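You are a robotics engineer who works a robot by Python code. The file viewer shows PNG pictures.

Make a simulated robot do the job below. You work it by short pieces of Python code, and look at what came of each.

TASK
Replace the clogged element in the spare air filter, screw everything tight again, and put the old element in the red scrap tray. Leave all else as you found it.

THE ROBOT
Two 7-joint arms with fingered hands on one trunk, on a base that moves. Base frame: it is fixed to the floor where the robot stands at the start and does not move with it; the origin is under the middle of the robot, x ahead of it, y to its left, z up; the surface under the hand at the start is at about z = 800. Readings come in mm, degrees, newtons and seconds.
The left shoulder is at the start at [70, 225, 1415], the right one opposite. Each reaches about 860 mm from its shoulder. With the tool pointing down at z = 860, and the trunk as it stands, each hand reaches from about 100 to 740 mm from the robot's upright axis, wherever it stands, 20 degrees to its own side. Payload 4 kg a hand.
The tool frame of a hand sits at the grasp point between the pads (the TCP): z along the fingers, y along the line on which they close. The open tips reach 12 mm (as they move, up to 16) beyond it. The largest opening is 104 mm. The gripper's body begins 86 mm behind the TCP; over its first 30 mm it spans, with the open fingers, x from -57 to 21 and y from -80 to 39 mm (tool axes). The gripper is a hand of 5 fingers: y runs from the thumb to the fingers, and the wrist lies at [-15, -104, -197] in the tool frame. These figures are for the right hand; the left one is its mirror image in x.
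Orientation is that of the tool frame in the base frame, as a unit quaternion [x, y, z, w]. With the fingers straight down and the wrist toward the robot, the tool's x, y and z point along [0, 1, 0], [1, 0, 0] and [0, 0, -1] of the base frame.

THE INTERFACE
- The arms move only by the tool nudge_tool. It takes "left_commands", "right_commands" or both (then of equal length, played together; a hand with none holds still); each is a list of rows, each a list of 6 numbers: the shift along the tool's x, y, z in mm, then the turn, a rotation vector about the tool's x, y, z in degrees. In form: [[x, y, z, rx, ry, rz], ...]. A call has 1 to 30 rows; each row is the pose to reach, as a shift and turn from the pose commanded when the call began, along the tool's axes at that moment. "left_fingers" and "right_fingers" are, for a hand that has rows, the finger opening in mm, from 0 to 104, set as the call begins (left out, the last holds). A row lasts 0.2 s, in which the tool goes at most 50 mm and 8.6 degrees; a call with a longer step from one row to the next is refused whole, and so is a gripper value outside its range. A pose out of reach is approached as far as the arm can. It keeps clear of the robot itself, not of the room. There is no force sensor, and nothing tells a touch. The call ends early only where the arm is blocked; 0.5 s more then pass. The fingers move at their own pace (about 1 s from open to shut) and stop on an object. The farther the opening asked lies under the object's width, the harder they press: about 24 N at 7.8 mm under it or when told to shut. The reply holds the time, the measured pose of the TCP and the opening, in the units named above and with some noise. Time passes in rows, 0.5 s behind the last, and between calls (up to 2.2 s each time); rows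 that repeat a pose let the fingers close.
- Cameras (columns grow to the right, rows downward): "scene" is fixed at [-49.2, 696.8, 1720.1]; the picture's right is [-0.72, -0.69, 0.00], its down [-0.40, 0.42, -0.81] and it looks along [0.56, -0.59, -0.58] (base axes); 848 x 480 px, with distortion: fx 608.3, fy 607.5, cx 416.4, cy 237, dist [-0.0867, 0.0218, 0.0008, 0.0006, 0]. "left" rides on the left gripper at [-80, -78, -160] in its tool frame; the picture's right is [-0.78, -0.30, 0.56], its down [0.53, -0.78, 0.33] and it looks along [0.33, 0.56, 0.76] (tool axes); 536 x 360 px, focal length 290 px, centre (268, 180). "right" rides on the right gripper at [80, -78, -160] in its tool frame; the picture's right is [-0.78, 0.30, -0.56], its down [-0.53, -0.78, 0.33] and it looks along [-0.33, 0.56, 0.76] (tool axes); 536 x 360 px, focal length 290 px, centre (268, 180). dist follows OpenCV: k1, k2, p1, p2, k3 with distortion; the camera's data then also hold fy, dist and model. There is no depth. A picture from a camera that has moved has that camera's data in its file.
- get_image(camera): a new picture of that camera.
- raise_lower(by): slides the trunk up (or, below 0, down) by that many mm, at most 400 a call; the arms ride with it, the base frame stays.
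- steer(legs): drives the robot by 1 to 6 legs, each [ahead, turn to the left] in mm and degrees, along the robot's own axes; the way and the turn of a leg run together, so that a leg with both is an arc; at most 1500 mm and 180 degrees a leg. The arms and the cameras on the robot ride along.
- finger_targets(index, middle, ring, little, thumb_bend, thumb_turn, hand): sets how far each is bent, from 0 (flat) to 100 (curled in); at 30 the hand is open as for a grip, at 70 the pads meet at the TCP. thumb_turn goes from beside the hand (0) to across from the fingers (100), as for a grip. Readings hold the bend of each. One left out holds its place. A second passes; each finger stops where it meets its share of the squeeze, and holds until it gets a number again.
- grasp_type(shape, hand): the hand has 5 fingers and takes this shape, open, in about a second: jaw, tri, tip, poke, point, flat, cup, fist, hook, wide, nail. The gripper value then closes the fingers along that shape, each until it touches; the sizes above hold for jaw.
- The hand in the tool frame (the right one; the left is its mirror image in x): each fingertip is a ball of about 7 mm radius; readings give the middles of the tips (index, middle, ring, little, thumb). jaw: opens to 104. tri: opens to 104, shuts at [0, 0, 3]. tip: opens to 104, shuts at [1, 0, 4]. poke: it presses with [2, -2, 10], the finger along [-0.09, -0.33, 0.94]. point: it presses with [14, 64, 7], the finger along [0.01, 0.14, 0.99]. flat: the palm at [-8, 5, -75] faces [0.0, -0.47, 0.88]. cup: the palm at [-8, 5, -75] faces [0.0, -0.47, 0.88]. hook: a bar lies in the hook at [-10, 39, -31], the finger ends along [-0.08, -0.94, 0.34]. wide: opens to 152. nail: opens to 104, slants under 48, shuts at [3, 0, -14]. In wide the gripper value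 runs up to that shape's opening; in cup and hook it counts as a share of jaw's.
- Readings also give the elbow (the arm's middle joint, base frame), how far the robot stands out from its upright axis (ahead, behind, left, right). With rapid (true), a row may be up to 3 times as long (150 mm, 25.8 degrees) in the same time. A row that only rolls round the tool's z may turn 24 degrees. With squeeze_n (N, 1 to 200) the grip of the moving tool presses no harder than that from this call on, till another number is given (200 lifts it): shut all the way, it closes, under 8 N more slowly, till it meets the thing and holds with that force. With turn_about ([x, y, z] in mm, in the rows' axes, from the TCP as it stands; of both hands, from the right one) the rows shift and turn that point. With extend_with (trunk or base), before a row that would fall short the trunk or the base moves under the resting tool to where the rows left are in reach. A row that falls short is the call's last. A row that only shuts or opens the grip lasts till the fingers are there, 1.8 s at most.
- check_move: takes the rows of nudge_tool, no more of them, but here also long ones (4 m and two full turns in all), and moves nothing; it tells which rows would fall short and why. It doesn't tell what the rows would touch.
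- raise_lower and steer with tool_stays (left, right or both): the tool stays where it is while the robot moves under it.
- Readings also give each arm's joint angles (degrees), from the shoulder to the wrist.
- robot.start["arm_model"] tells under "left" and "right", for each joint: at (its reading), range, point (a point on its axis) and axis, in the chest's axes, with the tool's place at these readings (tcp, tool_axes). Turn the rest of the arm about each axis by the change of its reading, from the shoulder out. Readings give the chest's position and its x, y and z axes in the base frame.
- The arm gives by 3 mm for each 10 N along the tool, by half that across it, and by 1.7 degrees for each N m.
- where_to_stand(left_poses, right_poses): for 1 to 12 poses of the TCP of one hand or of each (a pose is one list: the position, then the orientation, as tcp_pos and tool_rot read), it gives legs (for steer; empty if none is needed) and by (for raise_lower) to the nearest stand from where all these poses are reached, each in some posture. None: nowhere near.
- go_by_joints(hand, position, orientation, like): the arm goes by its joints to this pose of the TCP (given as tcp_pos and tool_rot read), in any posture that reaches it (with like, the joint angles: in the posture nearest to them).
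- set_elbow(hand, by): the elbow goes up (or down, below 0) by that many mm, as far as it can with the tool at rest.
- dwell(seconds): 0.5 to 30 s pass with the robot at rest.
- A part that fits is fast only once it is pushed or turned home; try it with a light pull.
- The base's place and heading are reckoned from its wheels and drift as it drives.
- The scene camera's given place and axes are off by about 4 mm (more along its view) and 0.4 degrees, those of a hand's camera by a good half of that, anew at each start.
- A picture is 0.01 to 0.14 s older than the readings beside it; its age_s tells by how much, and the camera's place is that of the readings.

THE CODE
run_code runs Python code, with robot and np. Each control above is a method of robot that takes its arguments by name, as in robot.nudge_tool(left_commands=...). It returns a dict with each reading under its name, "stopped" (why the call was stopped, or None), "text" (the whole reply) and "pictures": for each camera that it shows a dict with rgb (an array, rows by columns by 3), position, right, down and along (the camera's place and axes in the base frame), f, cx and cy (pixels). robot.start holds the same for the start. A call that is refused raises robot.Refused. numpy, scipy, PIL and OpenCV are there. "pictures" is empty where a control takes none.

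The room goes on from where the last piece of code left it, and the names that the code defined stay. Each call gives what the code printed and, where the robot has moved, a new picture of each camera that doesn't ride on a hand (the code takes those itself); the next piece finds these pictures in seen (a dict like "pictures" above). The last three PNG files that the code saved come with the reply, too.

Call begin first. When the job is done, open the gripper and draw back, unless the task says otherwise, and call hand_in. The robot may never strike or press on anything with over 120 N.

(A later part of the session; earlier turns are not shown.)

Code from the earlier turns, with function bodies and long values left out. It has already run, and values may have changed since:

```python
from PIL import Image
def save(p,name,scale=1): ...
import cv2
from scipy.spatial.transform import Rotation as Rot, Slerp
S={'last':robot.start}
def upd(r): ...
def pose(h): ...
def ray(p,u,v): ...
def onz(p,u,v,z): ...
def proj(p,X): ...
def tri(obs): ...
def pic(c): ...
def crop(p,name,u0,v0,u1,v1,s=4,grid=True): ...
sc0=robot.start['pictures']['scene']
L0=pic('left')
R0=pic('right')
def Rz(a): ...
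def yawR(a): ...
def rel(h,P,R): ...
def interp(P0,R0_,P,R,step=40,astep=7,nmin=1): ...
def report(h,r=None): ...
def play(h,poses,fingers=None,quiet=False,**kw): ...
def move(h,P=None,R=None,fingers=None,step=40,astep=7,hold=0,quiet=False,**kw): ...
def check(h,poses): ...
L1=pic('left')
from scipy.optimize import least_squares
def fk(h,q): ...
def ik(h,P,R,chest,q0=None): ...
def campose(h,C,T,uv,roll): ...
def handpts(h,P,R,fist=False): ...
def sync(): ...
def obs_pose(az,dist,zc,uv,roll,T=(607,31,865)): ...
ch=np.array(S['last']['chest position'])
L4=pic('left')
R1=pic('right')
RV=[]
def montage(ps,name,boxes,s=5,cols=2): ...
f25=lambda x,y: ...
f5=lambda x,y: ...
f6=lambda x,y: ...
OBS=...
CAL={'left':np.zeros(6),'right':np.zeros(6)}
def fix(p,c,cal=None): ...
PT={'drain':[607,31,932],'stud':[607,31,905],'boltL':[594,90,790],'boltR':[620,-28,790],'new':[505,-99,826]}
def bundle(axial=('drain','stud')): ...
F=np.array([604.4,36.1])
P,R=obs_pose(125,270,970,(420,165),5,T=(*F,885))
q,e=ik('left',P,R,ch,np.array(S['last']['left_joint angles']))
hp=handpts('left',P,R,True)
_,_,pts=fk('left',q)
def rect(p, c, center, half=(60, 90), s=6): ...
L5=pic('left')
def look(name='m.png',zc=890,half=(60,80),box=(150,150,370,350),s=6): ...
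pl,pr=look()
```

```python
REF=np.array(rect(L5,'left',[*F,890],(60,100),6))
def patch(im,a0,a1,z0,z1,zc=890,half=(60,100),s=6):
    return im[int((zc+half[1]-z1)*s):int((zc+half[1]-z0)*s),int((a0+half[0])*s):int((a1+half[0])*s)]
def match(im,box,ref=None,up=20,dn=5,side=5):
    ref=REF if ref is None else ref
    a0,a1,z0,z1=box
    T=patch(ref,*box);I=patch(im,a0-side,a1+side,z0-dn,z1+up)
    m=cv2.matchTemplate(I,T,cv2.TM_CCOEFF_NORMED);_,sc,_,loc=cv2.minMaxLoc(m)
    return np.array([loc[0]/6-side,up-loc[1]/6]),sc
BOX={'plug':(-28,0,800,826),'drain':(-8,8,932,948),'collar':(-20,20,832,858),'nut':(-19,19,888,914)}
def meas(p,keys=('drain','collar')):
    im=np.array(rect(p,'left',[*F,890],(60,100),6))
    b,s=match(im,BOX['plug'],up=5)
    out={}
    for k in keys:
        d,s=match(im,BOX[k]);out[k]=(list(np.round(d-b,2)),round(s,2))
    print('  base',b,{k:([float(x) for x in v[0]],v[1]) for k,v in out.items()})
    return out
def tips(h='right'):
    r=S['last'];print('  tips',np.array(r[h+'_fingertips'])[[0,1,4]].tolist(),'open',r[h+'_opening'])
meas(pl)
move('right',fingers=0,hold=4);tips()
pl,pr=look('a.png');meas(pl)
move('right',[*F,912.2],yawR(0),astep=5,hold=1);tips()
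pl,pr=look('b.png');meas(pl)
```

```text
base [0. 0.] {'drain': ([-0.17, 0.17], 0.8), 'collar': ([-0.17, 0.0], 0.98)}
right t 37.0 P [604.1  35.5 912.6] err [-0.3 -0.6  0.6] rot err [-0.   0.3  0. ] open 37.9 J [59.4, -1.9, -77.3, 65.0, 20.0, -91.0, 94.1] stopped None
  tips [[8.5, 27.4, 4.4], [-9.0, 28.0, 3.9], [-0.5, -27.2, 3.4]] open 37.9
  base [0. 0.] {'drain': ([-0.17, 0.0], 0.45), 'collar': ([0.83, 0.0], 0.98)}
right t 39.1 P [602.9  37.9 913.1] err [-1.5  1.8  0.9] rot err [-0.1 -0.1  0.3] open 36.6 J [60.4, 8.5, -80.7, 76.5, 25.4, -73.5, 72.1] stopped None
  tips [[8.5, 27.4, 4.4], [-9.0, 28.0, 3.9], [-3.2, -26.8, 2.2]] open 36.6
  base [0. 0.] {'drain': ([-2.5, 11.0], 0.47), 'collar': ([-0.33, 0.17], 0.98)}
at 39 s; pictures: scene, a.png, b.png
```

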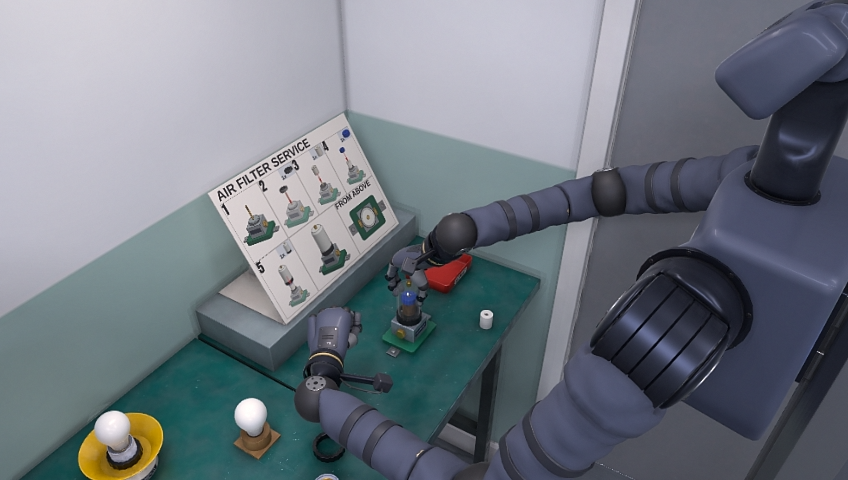

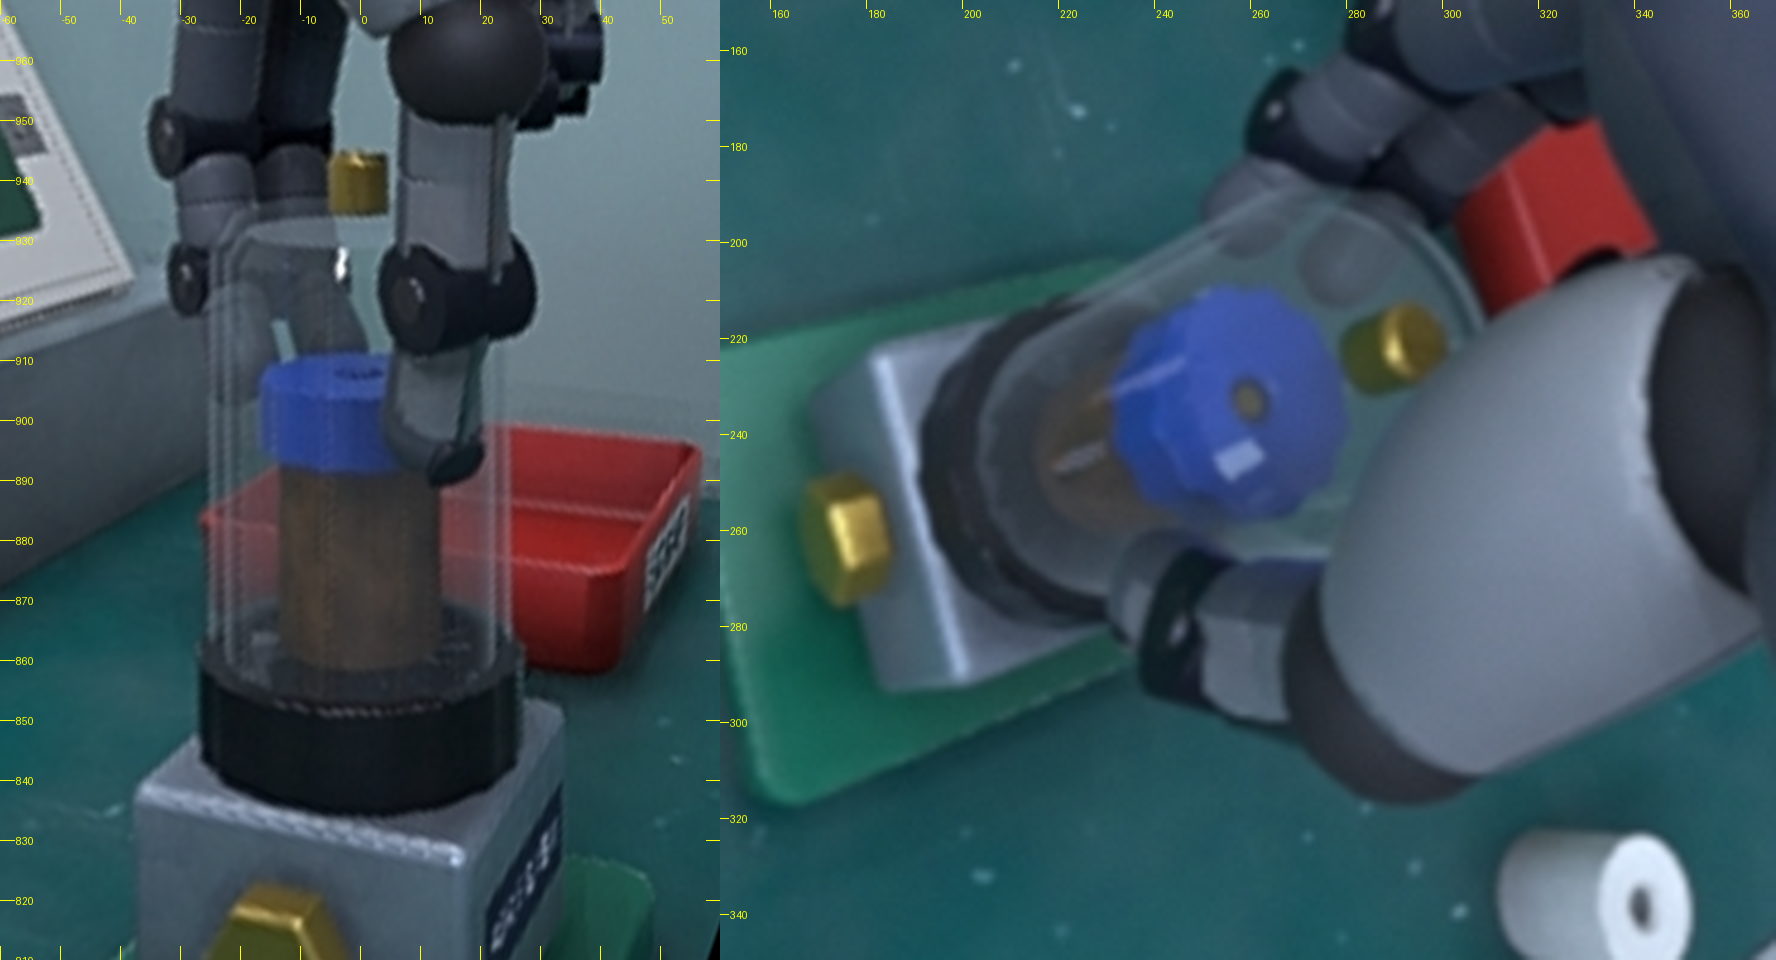

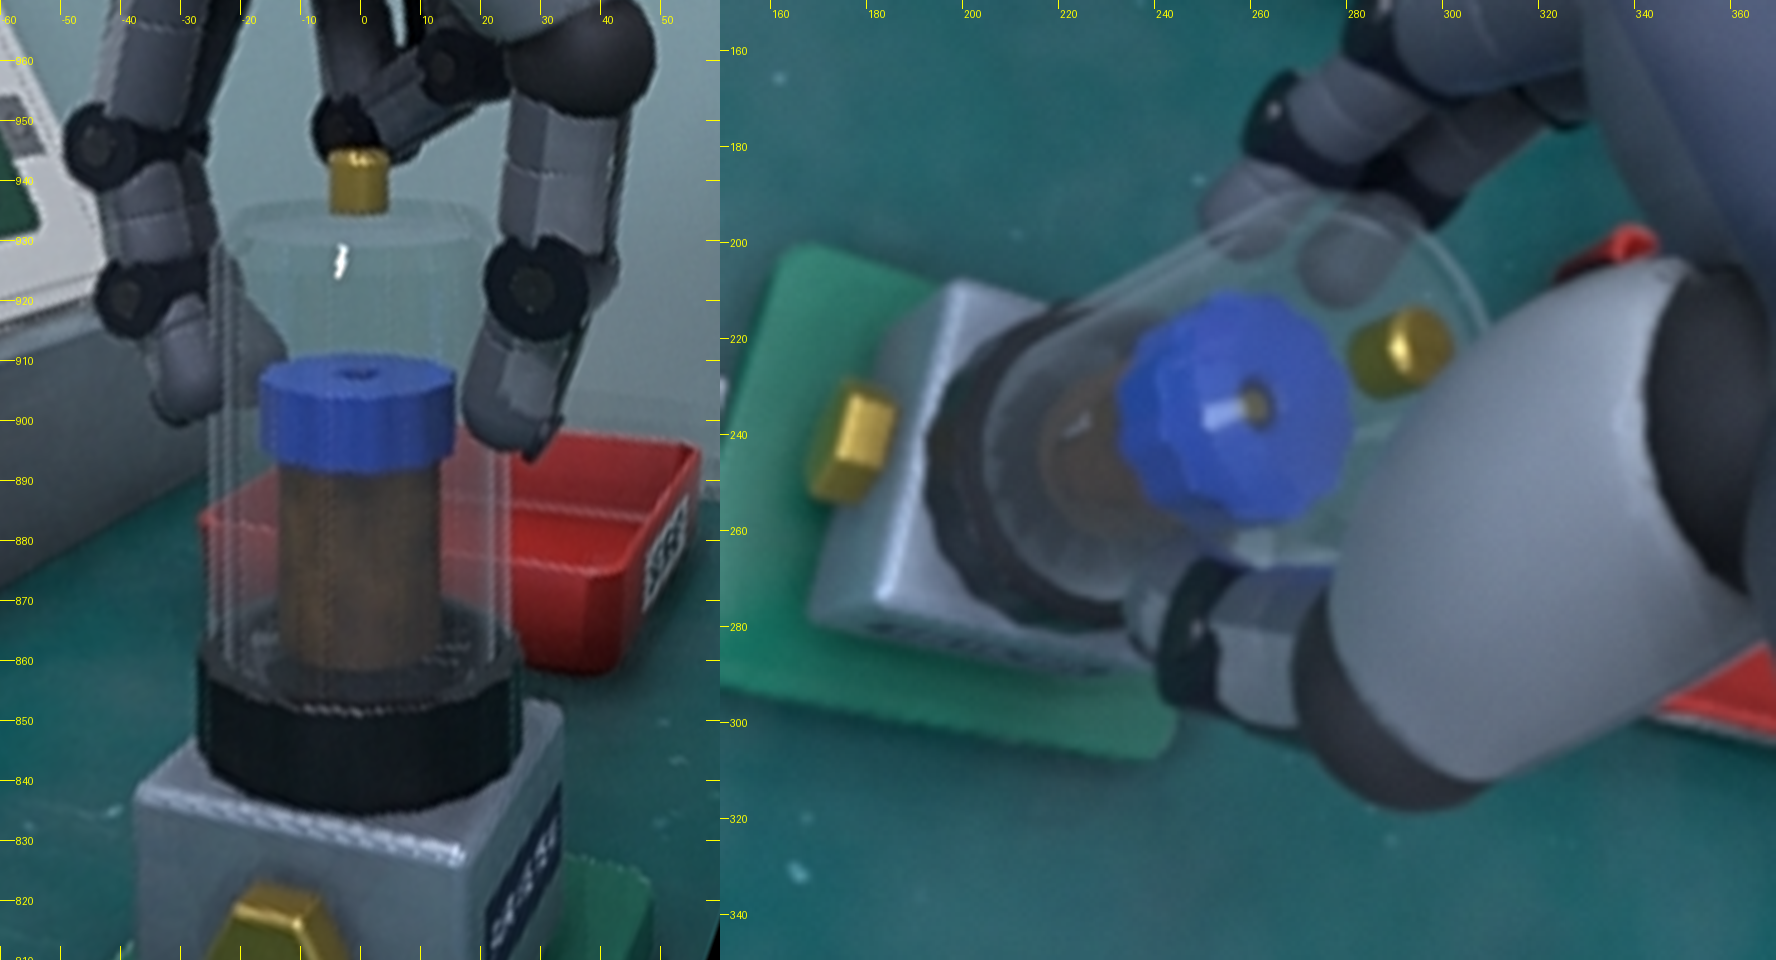

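```python
def goldz(p,zlo=925,zhi=975):
    im=np.array(rect(p,'left',[*F,890],(60,100),6)).astype(float)
    b,s=match(im.astype('u1'),BOX['plug'],up=5)
    pt=patch(im,-12,12,zlo,zhi)
    m=np.clip((pt[...,0]+pt[...,1])/2-pt[...,2]-12,0,18)/18
    if m.sum()<300: return None
    ys,xs=np.mgrid[:m.shape[0],:m.shape[1]]
    return np.round([(m*xs).sum()/m.sum()/6-12-b[0],zhi-(m*ys).sum()/m.sum()/6-b[1],m.sum()/36],2).tolist()
print('ref',goldz(L5),'now',goldz(pl))
for y,z in [(45,912.6),(90,913)]:
    move('right',[*F,z],yawR(y),astep=6,hold=1);tips()
    pl,pr=look('a%d.png'%y);meas(pl,('collar',));print(goldz(pl))
```

```text
ref [-0.3, 939.67, 85.17] now [-0.38, 940.12, 92.07]
right t 41.1 P [602.2  36.8 913.4] err [-2.2  0.7  0.8] rot err [ 0.1 -0.  -0.2] open 36.7 J [64.8, 16.4, -84.1, 74.4, 55.7, -46.5, 18.7] stopped None
  tips [[8.5, 27.4, 4.4], [-8.9, 28.4, 3.7], [0.0, -27.7, 2.6]] open 36.7
  base [0. 0.] {'collar': ([-1.0, 0.33], 0.98)}
[-0.21, 940.09, 79.25]
right t 43.0 P [603.3  36.1 912.9] err [-1.1  0.  -0.1] rot err [ 0.1 -0.1 -0.1] open 36.7 J [65.6, 8.2, -76.0, 49.6, 97.2, -60.1, -60.8] stopped None
  tips [[8.5, 27.4, 4.4], [-8.9, 28.4, 3.7], [0.0, -27.7, 2.6]] open 36.7
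  base [0. 0.] {'collar': ([-0.5, 0.33], 0.96)}
[1.17, 940.32, 46.3]
at 43 s; pictures: scene, a45.png, a90.png
```

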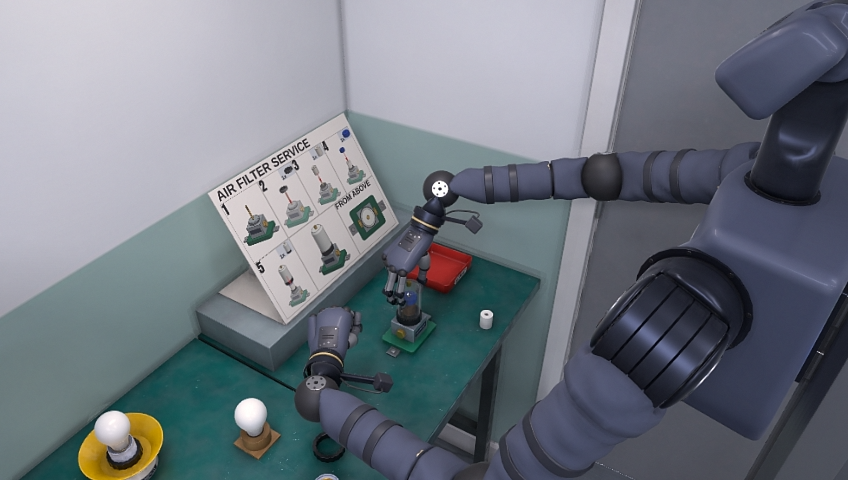

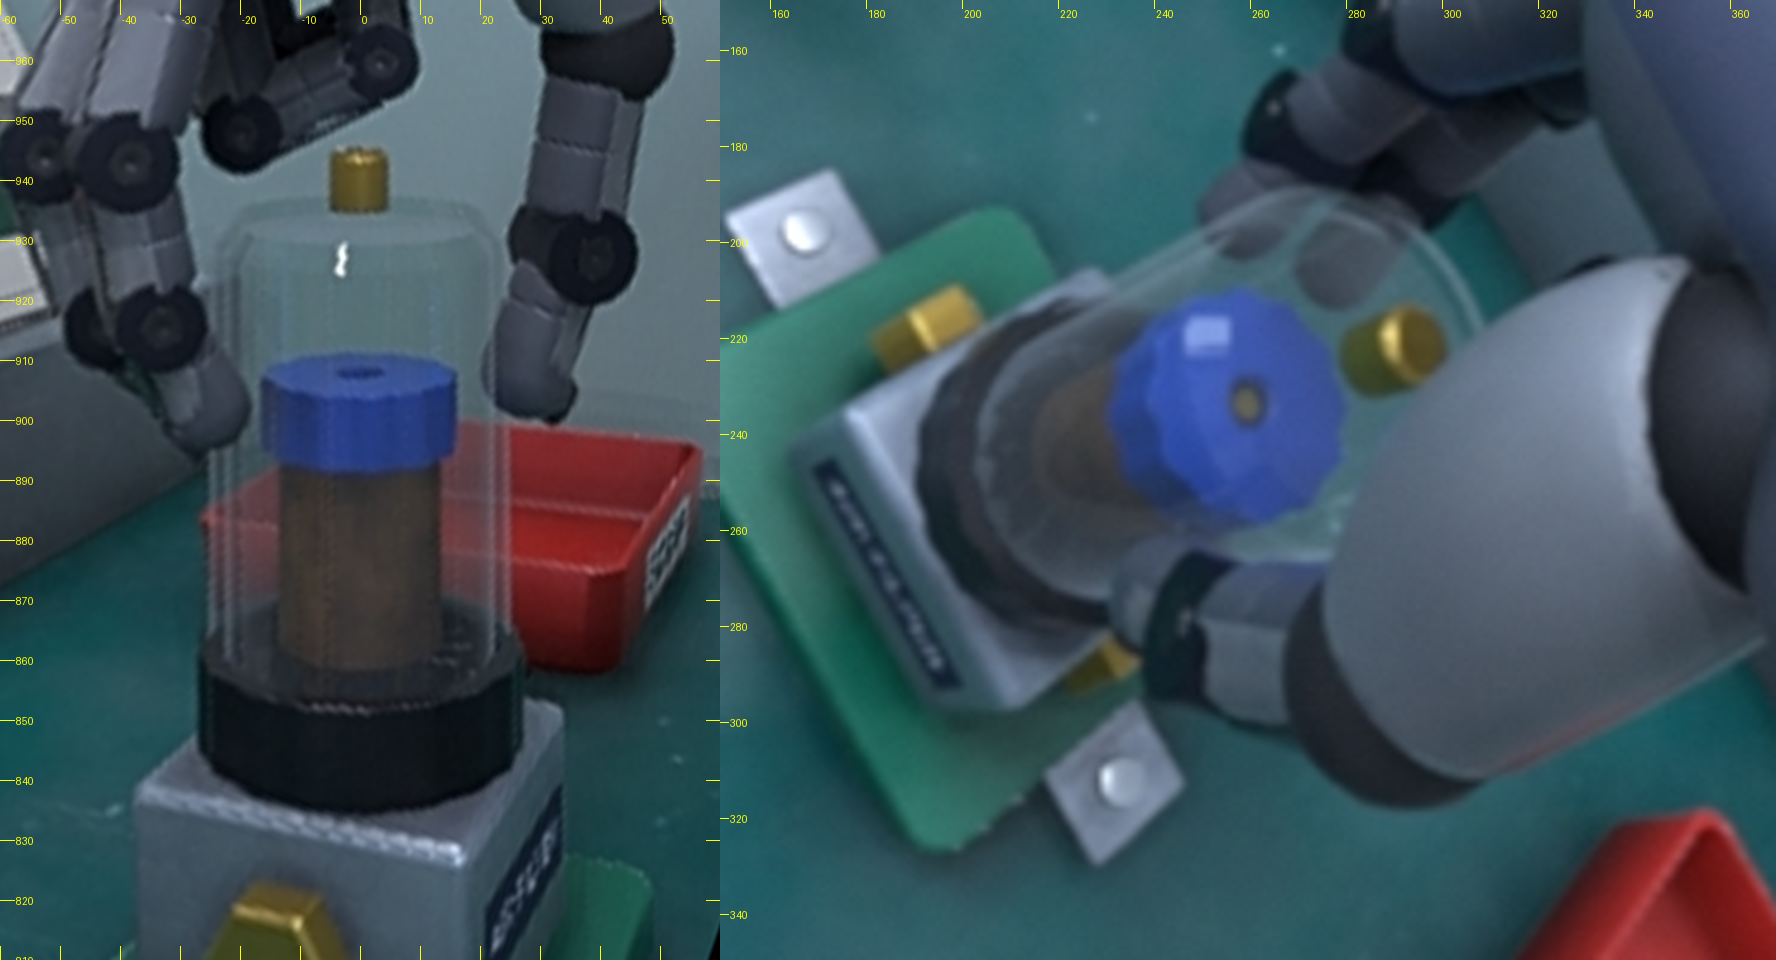

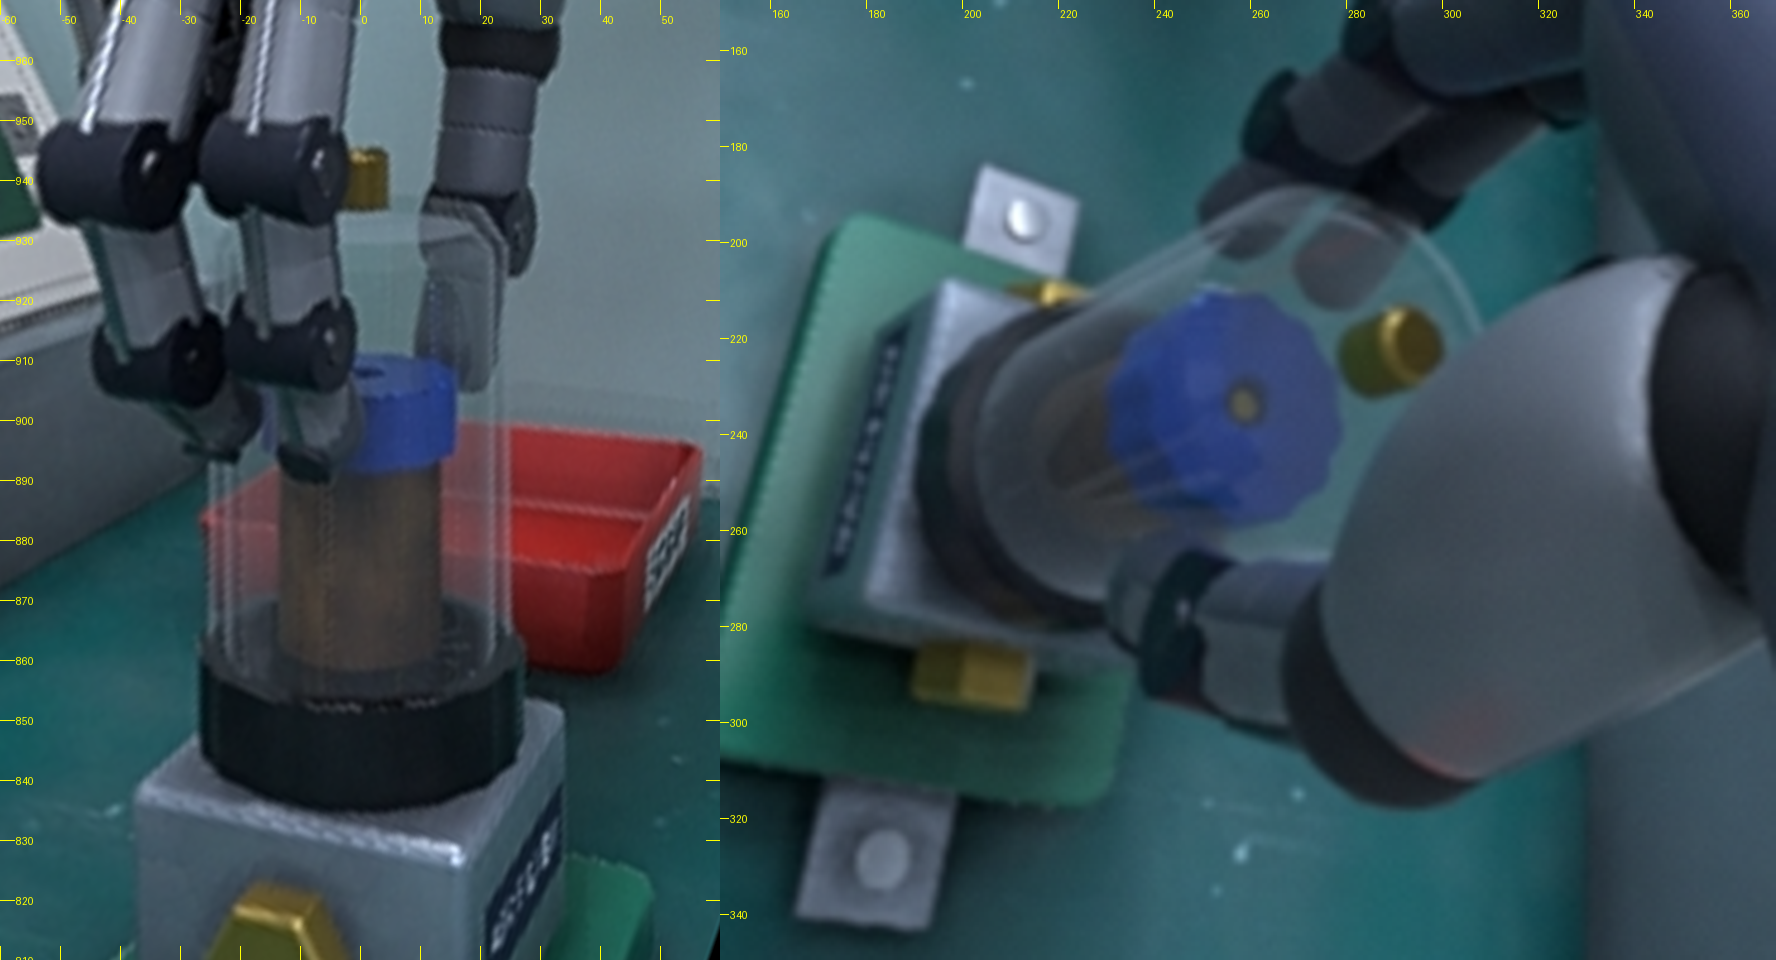

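```python
def stroke(z0,z1,y0,y1,openw,astep=8,close=0,xy=None,**kw):
    xy=F if xy is None else xy
    move('right',fingers=openw,hold=2,quiet=True)
    r=move('right',[*xy,z0],yawR(y0),astep=8.4,hold=1,quiet=True)
    if r['stopped']: return r
    move('right',fingers=close,hold=3,quiet=True,**kw)
    r=move('right',[*xy,z1],yawR(y1),astep=astep);tips()
    return r
turned=120
for k in range(3):
    stroke(912,912.8,-30,90,66);turned+=120
    pl=pic('left');a=meas(pl,('collar',))
    move('right',[*F,915.3],hold=1)
    pl=pic('left');b=meas(pl,('collar',));print('turned',turned,goldz(pl))
    if b['collar'][0][1]-a['collar'][0][1]>1.0: print('FREE?');break
    move('right',[*F,912.8],quiet=True)
pl,pr=look()
```

```text
right t 54.8 P [604.2  36.2 913.4] err [-0.2  0.1  0.6] rot err [0.  0.1 0.2] open 38.6 J [67.3, 8.0, -79.8, 48.6, 101.1, -58.8, -61.6] stopped None
  tips [[9.1, 26.0, 4.1], [-8.6, 27.2, 3.6], [-0.1, -28.6, 3.9]] open 38.6
  base [0.3 0. ] {'collar': ([-1.17, 0.67], 0.92)}
right t 55.3 P [604.   36.  913.8] err [-0.4 -0.1 -1.5] rot err [0.  0.2 0.1] open 36.8 J [67.4, 8.2, -79.9, 48.9, 101.0, -58.8, -61.2] stopped None
  base [0.3 0. ] {'collar': ([-2.17, 0.67], 0.92)}
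turned 240 [0.41, 941.11, 59.04]
right t 66.8 P [604.2  35.8 912.5] err [-0.2 -0.3 -0.3] rot err [0.1 0.1 0.2] open 37.0 J [68.3, 8.2, -82.4, 48.5, 103.8, -57.6, -62.2] stopped None
  tips [[8.3, 26.0, 4.2], [-8.0, 26.7, 3.4], [-0.2, -29.6, 2.7]] open 37.0
  base [0.3 0. ] {'collar': ([-2.33, 0.17], 0.88)}
right t 67.3 P [604.2  35.8 912.8] err [-0.2 -0.3 -2.5] rot err [0.  0.2 0.1] open 36.7 J [68.3, 8.3, -82.4, 48.7, 103.7, -57.6, -61.8] stopped None
  base [0.8 1.2] {'collar': ([-2.83, 0.17], 0.88)}
turned 360 [0.24, 941.44, 57.81]
right t 78.7 P [602.9  36.  913. ] err [-1.5 -0.1  0.2] rot err [0.2 0.  0.1] open 35.9 J [68.6, 8.2, -83.5, 48.5, 104.9, -57.0, -62.2] stopped None
  tips [[9.8, 26.3, 3.7], [-8.1, 26.9, 4.2], [-0.1, -28.4, 3.7]] open 35.9
  base [-0.5  0.5] {'collar': ([-0.67, -0.17], 0.87)}
right t 79.4 P [602.9  36.  913.5] err [-1.5 -0.1 -1.8] rot err [-0.2  0.1  0. ] open 35.9 J [68.7, 8.4, -83.6, 48.9, 104.6, -57.0, -61.7] stopped None
  base [0.3 1. ] {'collar': ([-1.83, -0.17], 0.88)}
turned 480 [0.77, 942.13, 48.87]
at 80 s; pictures: scene, m.png
```

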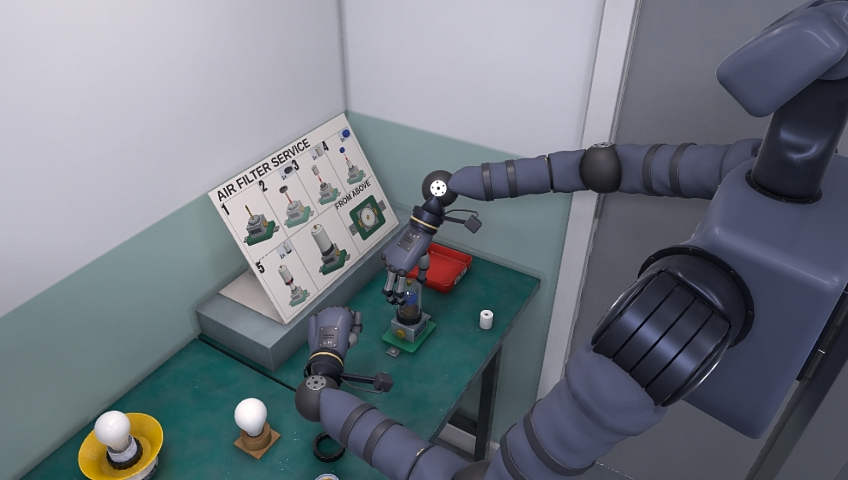

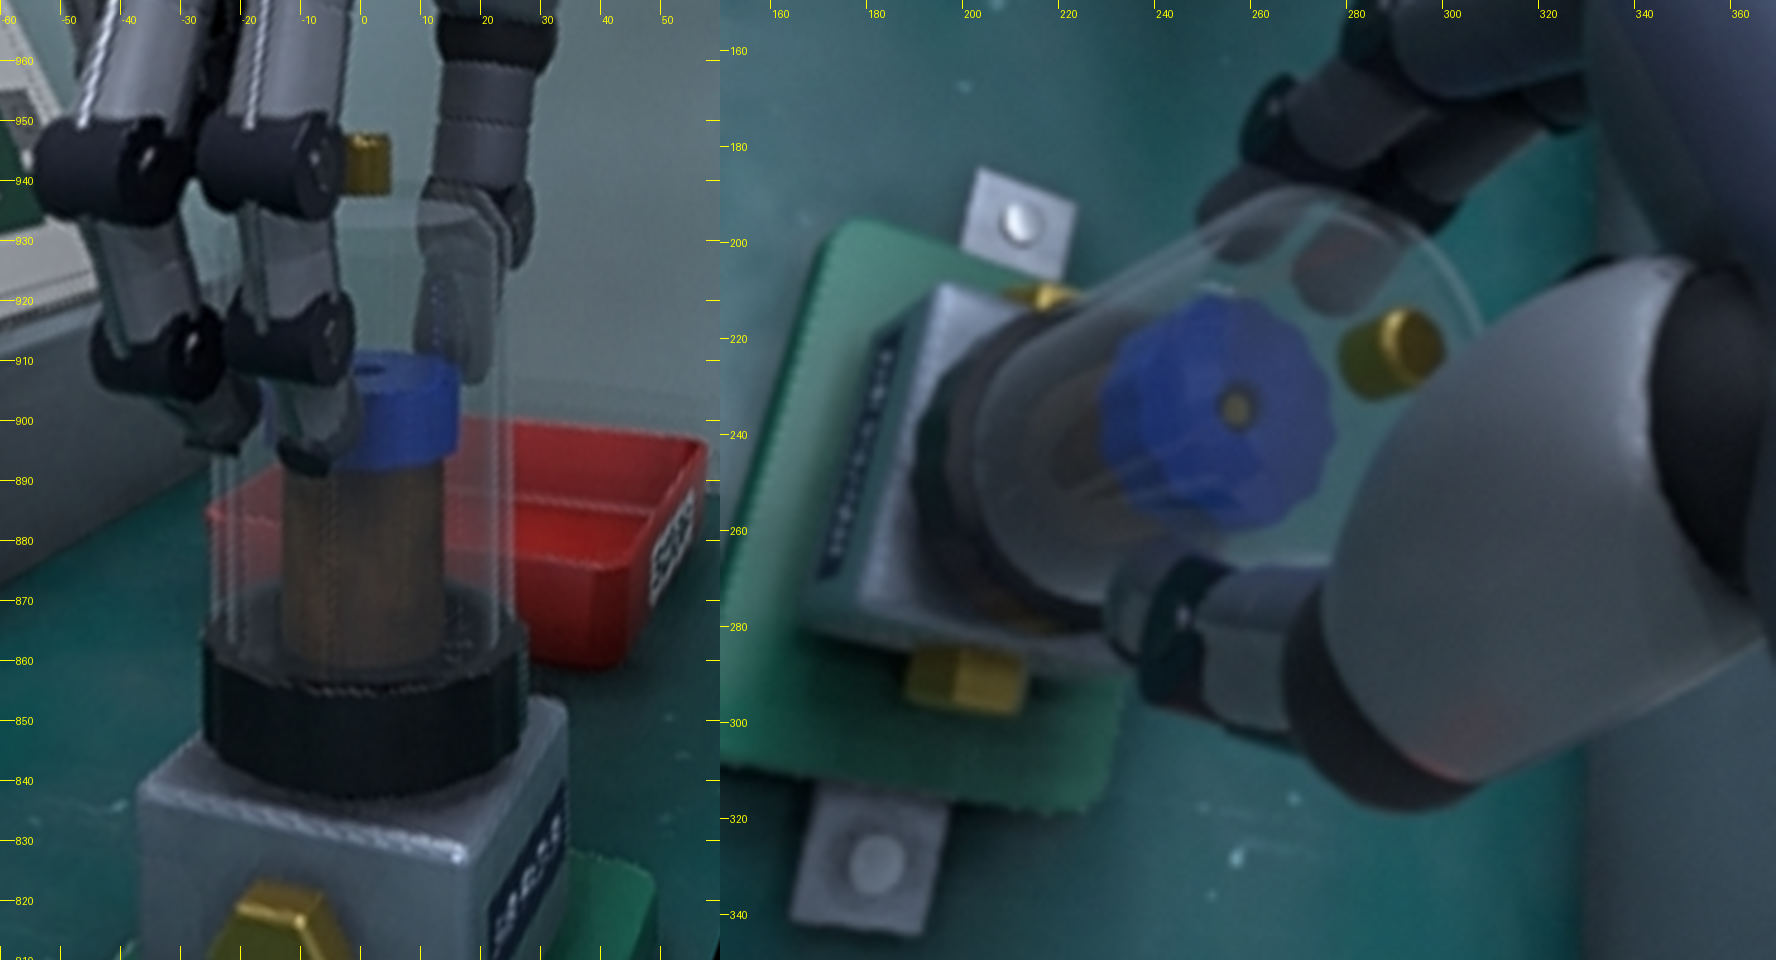

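```python
def gz(n=2):
    v=[goldz(pic('left')) for i in range(n)]
    v=[x for x in v if x]
    return np.mean(v,0) if v else np.array([np.nan]*3)
def pulltest(z,dz=2.5):
    move('right',hold=1,quiet=True);a=gz();za=pose('right')[0][2]
    move('right',[*F,z+dz],hold=3,quiet=True);b=gz();zb=pose('right')[0][2]
    print('turned',turned,'drain',a.round(2).tolist(),b.round(2).tolist(),'tcp z',za,zb)
    return b[1]-a[1]
d=pulltest(912.8)
for k in range(3):
    if d>1.2: print('FREE?');break
    move('right',[*F,912.8],quiet=True)
    stroke(914,914.8,-30,90,66);turned+=120
    d=pulltest(914.8)
pl,pr=look()
```

```text
turned 480 drain [0.8, 942.42, 47.76] [0.74, 942.53, 49.63] tcp z 913.2 913.4
right t 92.2 P [602.1  36.1 914.4] err [-2.3  0.  -0.4] rot err [0.2 0.3 0.1] open 35.9 J [70.4, 8.4, -87.3, 48.5, 109.0, -55.7, -62.6] stopped None
  tips [[9.3, 25.6, 4.0], [-9.0, 27.3, 3.9], [-1.1, -28.7, 3.2]] open 35.9
turned 600 drain [0.94, 943.16, 50.36] [1.1, 942.92, 47.2] tcp z 914.4 914.8
right t 105.2 P [605.4  34.7 915. ] err [ 1.  -1.4  0.2] rot err [ 0.   0.3 -0.1] open 36.9 J [71.8, 8.8, -90.1, 49.3, 111.3, -54.6, -62.3] stopped None
  tips [[8.5, 25.9, 4.2], [-7.9, 28.2, 4.3], [0.0, -27.9, 3.3]] open 36.9
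turned 720 drain [0.98, 943.73, 50.28] [0.86, 943.76, 48.94] tcp z 915.1 915.4
right t 118.2 P [603.5  36.4 915.3] err [-0.9  0.3  0.5] rot err [-0.1  0.2  0. ] open 36.3 J [72.7, 8.7, -92.0, 49.3, 113.3, -53.8, -62.7] stopped None
  tips [[8.0, 25.8, 4.0], [-9.4, 26.8, 3.6], [0.1, -29.6, 2.2]] open 36.3
turned 840 drain [0.69, 944.19, 54.77] [0.68, 944.02, 50.62] tcp z 915.4 914.6
at 120 s; pictures: scene, m.png
```

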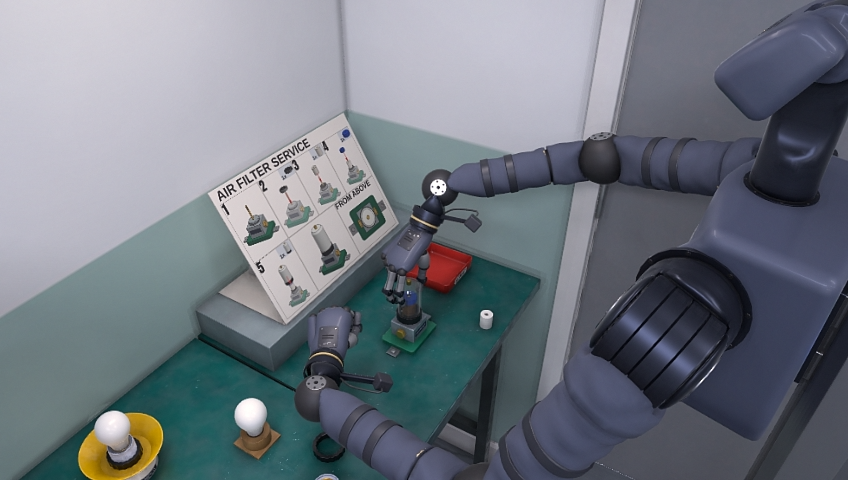

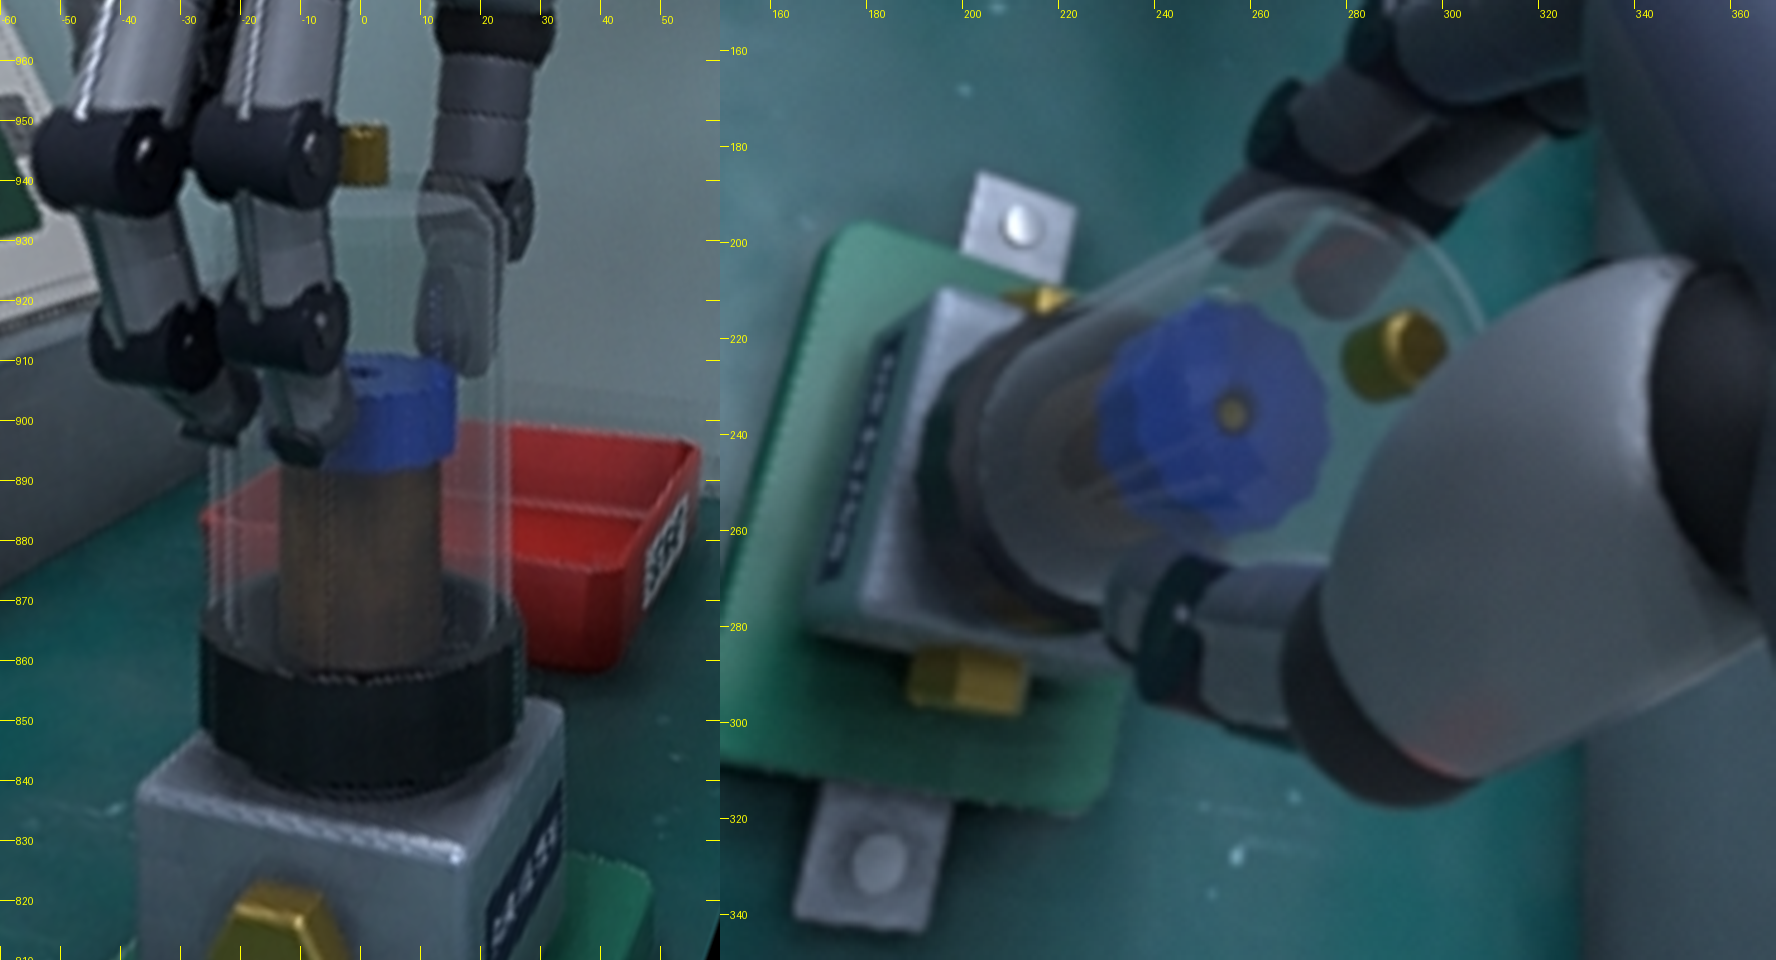

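```python
for k in range(4):
    move('right',[*F,914.8],quiet=True)
    stroke(916,916.8,-30,90,66);turned+=120
    d=pulltest(916.8)
    if not d<1.2: print('FREE?');break
pl,pr=look()
```

```text
right t 131.0 P [604.   36.6 916.7] err [-0.4  0.5 -0.1] rot err [-0.2  0.   0. ] open 36.1 J [74.2, 8.7, -94.9, 49.7, 116.2, -52.7, -62.9] stopped None
  tips [[9.9, 25.8, 4.3], [-8.8, 26.1, 4.5], [0.8, -28.5, 2.8]] open 36.1
turned 960 drain [0.35, 944.6, 58.21] [0.27, 944.72, 58.15] tcp z 916.8 917.1
right t 143.6 P [604.5  36.3 916.8] err [0.1 0.2 0. ] rot err [0. 0. 0.] open 38.2 J [73.5, 8.8, -93.5, 49.6, 114.9, -53.0, -62.9] stopped None
  tips [[9.1, 26.3, 3.6], [-9.6, 25.9, 4.3], [1.0, -29.2, 3.8]] open 38.2
turned 1080 drain [0.76, 945.43, 55.36] [0.78, 945.42, 52.12] tcp z 916.8 917.3
right t 157.0 P [604.3  35.3 918. ] err [-0.1 -0.8  1.2] rot err [0.  0.  0.2] open 36.7 J [72.9, 8.6, -92.4, 49.3, 113.8, -53.8, -63.0] stopped None
  tips [[7.9, 25.9, 3.7], [-8.5, 26.5, 4.1], [0.9, -27.9, 2.8]] open 36.7
turned 1200 drain [-0.22, 946.66, 43.52] [-1.15, 948.13, 34.01] tcp z 918.1 919.0
FREE?
at 159 s; pictures: scene, m.png
```

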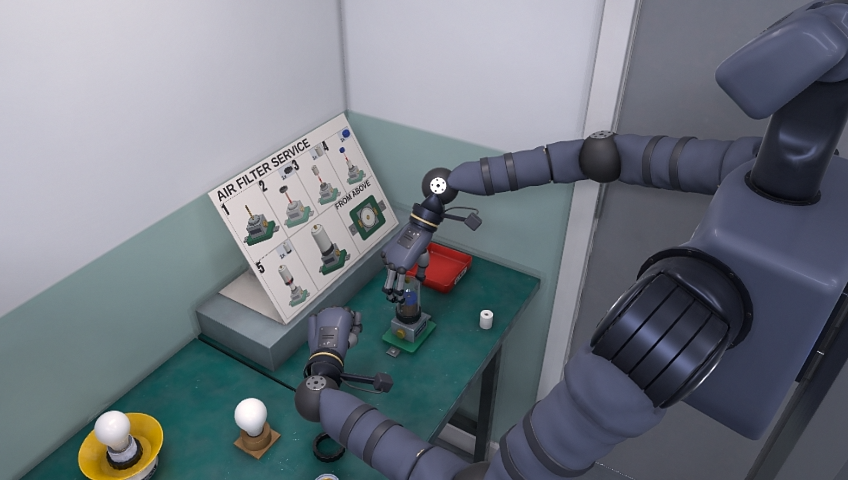

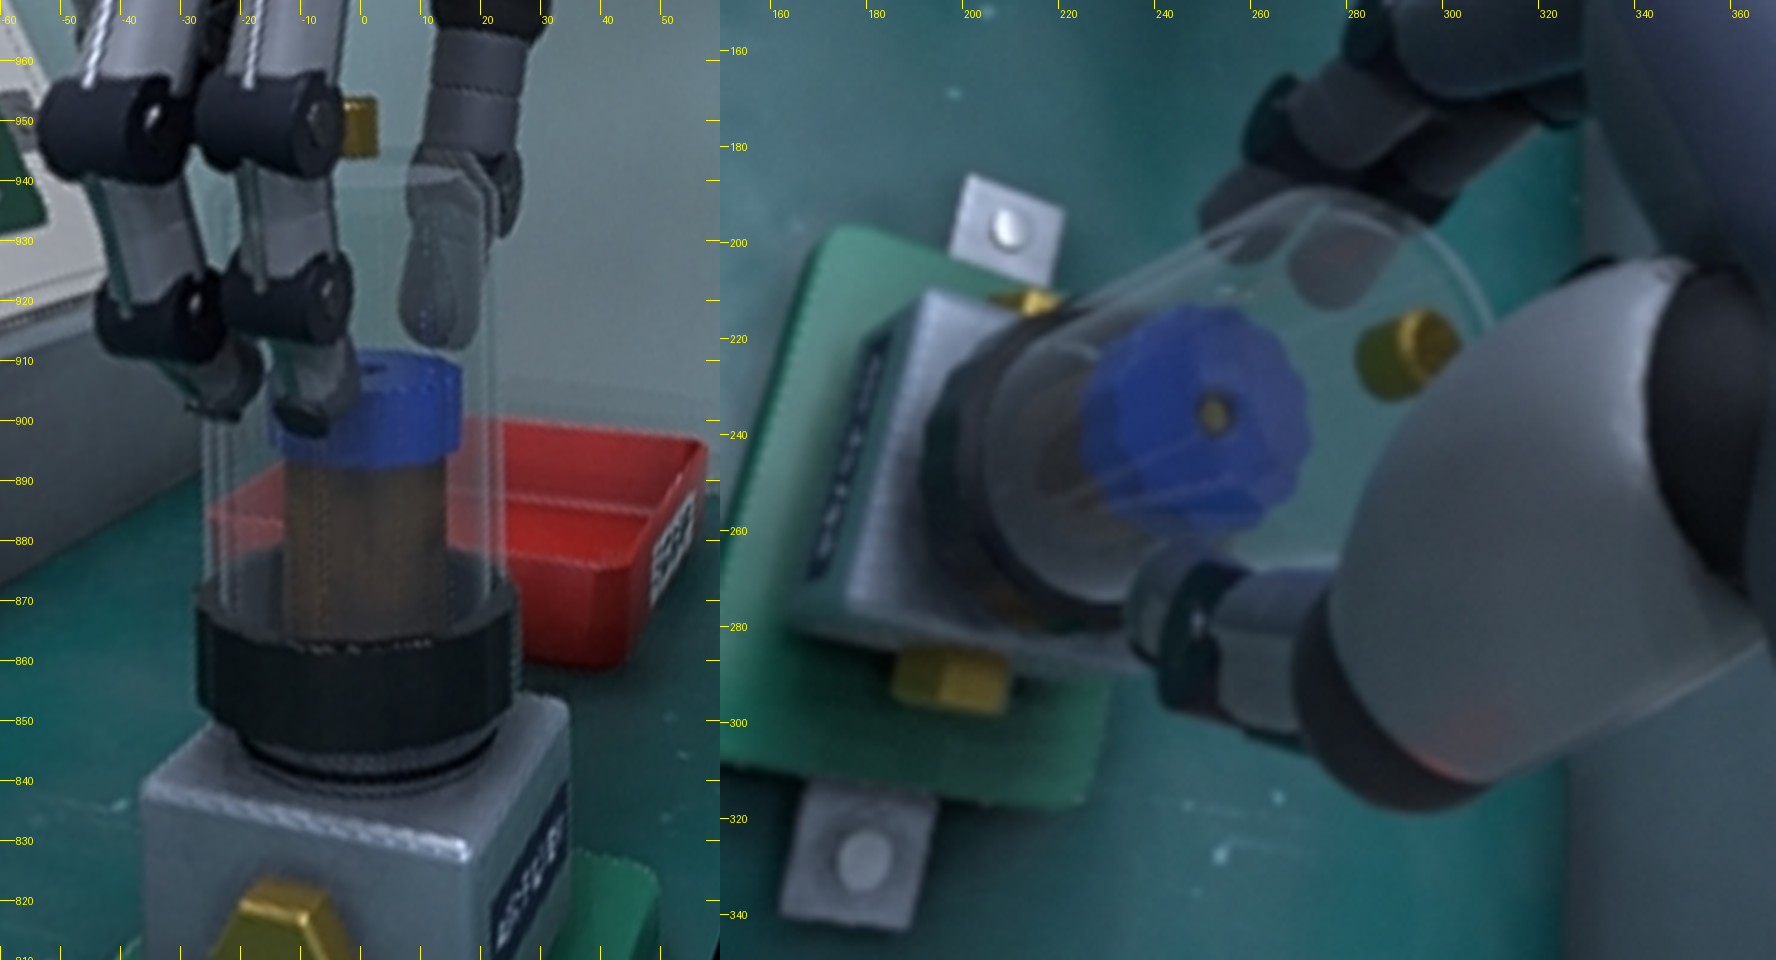

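```python
move('right',[603.4,35.8,935],step=6,quiet=True)
move('right',[603.4,35.8,992],step=10,hold=2);tips()
move('right',[603.4,35.8,992],yawR(30),hold=2);tips()
pl,pr=look(zc=915,half=(60,100));LB=pl;RB=pr
print(S['last']['right_elbow'],S['last']['stands out'])
print('room corner',tri([(sc0,180+668/4,90+80/4),(fix(L1,'left'),440/2.5,65/2.5)]))
```

```text
right t 161.1 P [602.7  34.9 993.3] err [-0.7 -0.9  1.3] rot err [0.  0.  0.1] open 36.2 J [80.5, 12.5, -92.5, 58.2, 114.3, -56.6, -55.0] stopped None
  tips [[8.7, 25.5, 4.2], [-8.3, 27.3, 3.8], [1.8, -28.3, 3.1]] open 36.2
STOPPED time_s: 162.6
left_tcp_pos: [617.9, 181.5, 918.5]
left_tool_rot: [0.844, 0.342, 0.111, 0.399]
left_opening: 0.0
left_shape: fist
left_bend: [100.0, 100.0, 100.0, 100.0, 85.0, 85.0]
left_fingertips: [[-5.8, -4.9, -57.3], [9.6, -6.9, -57.9], [25.2, -9.7, -62.9], [36.7, -10.7, -66.8], [-19.9, 18.1, -18.6]]
left_joint angles: [17.2, 17.5, -1.4, 69.9, 103.4, -53.2, -84.8]
left_elbow: [180.8, 323.4, 997.6]
right_tcp_pos: [600.6, 38.7, 993.1]
right_tool_rot: [0.21, 0.978, 0.0, 0.001]
right_opening: 36.2
right_shape: tri
right_bend: [55.0, 55.0, 100.0, 100.0, 55.0, 100.0]
right_fingertips: [[8.7, 25.5, 4.2], [-8.3, 27.3, 3.8], [-24.7, -5.4, -64.8], [-36.7, -6.0, -71.1], [1.8, -28.3, 3.1]]
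right_joint angles: [86.6, 16.9, -104.1, 73.2, 100.1, -38.2, -14.3]
right_elbow: [391.2, -302.6, 1271.6]
right joints allow a turn about the tool's z of: [10.0, -50.0]
trunk travel left (down, up): [-789.0, 151.0]
robot x, y, heading: [-0.9, -1.6, -0.1]
stands out: [666.0, 270.0, 410.0, 376.0]
chest position: [-2.3, 2.2, 1295.6]
chest axes: [[1.0, 0.0, 0.0017], [0.0, 1.0, -0.0013], [-0.0017, 0.0013, 1.0]]
stopped in row 6 (right hand): the arm was blocked; the commanded pose is now the measured one
right t 162.6 P [600.6  38.7 993.1] err [-2.8  2.9  1.1] rot err [-0.1 -0.1 35.8] open 36.2 J [86.6, 16.9, -104.1, 73.2, 100.1, -38.2, -14.3] stopped stopped in row 6 (right hand): the arm was blocked; the commanded pose is now the measured one
  tips [[8.7, 25.5, 4.2], [-8.3, 27.3, 3.8], [1.8, -28.3, 3.1]] open 36.2
[391.2, -302.6, 1271.6] [666.0, 270.0, 410.0, 376.0]
room corner (array([1046.6, -193.7, 1099.2]), [1.6, 1.6])
at 163 s; pictures: scene
```

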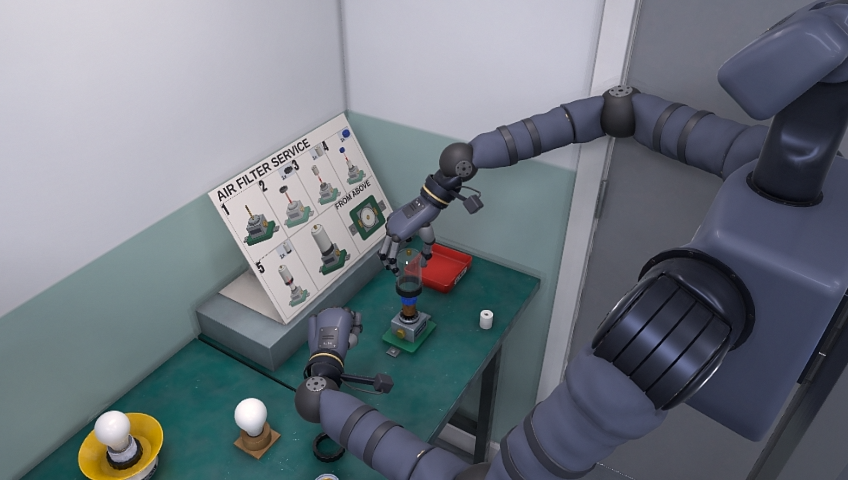

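```python
WN=np.array([-0.215,0.976]);WC=np.array([1046.6,-193.7])
def wall(e=None):
    e=S['last']['right_elbow'] if e is None else e
    return round(float(WN@(np.array(e[:2])-WC)),1)
print(wall())
move('right',[603.4,35.8,994],yawR(88),astep=4,hold=1)
r=S['last'];print(r['right_elbow'],wall(),r['chest position'],r['chest axes'])
r=upd(robot.set_elbow(hand='right',by=-110));print(r['stopped'],r['right_elbow'],wall(),r['chest position'],r['right_joint angles']);report('right');tips()
```

```text
34.6
right t 164.2 P [603.8  36.  991.9] err [ 0.4  0.2 -2.1] rot err [ 0.5  0.1 -0.1] open 35.3 J [80.0, 13.1, -92.0, 59.2, 113.2, -55.1, -52.4] stopped None
[393.9, -283.8, 1237.5] 52.4 [0.1, -0.6, 1294.6] [[1.0, 0.0, -0.0003], [0.0, 1.0, -0.0002], [0.0003, 0.0002, 1.0]]
None [355.7, -233.4, 1130.4] 109.8 [0.7, -0.1, 1295.4] [57.8, 4.0, -43.4, 59.3, 68.0, -80.4, -52.0]
right t 166.0 P [604.8  34.8 991.6] err [ 1.4 -1.  -2.4] rot err [ 0.1 -0.  -0.3] open 35.3 J [57.8, 4.0, -43.4, 59.3, 68.0, -80.4, -52.0] stopped None
  tips [[8.7, 25.5, 4.2], [-9.3, 27.3, 3.8], [-0.3, -27.8, 3.0]] open 35.3
at 166 s; pictures: scene
```

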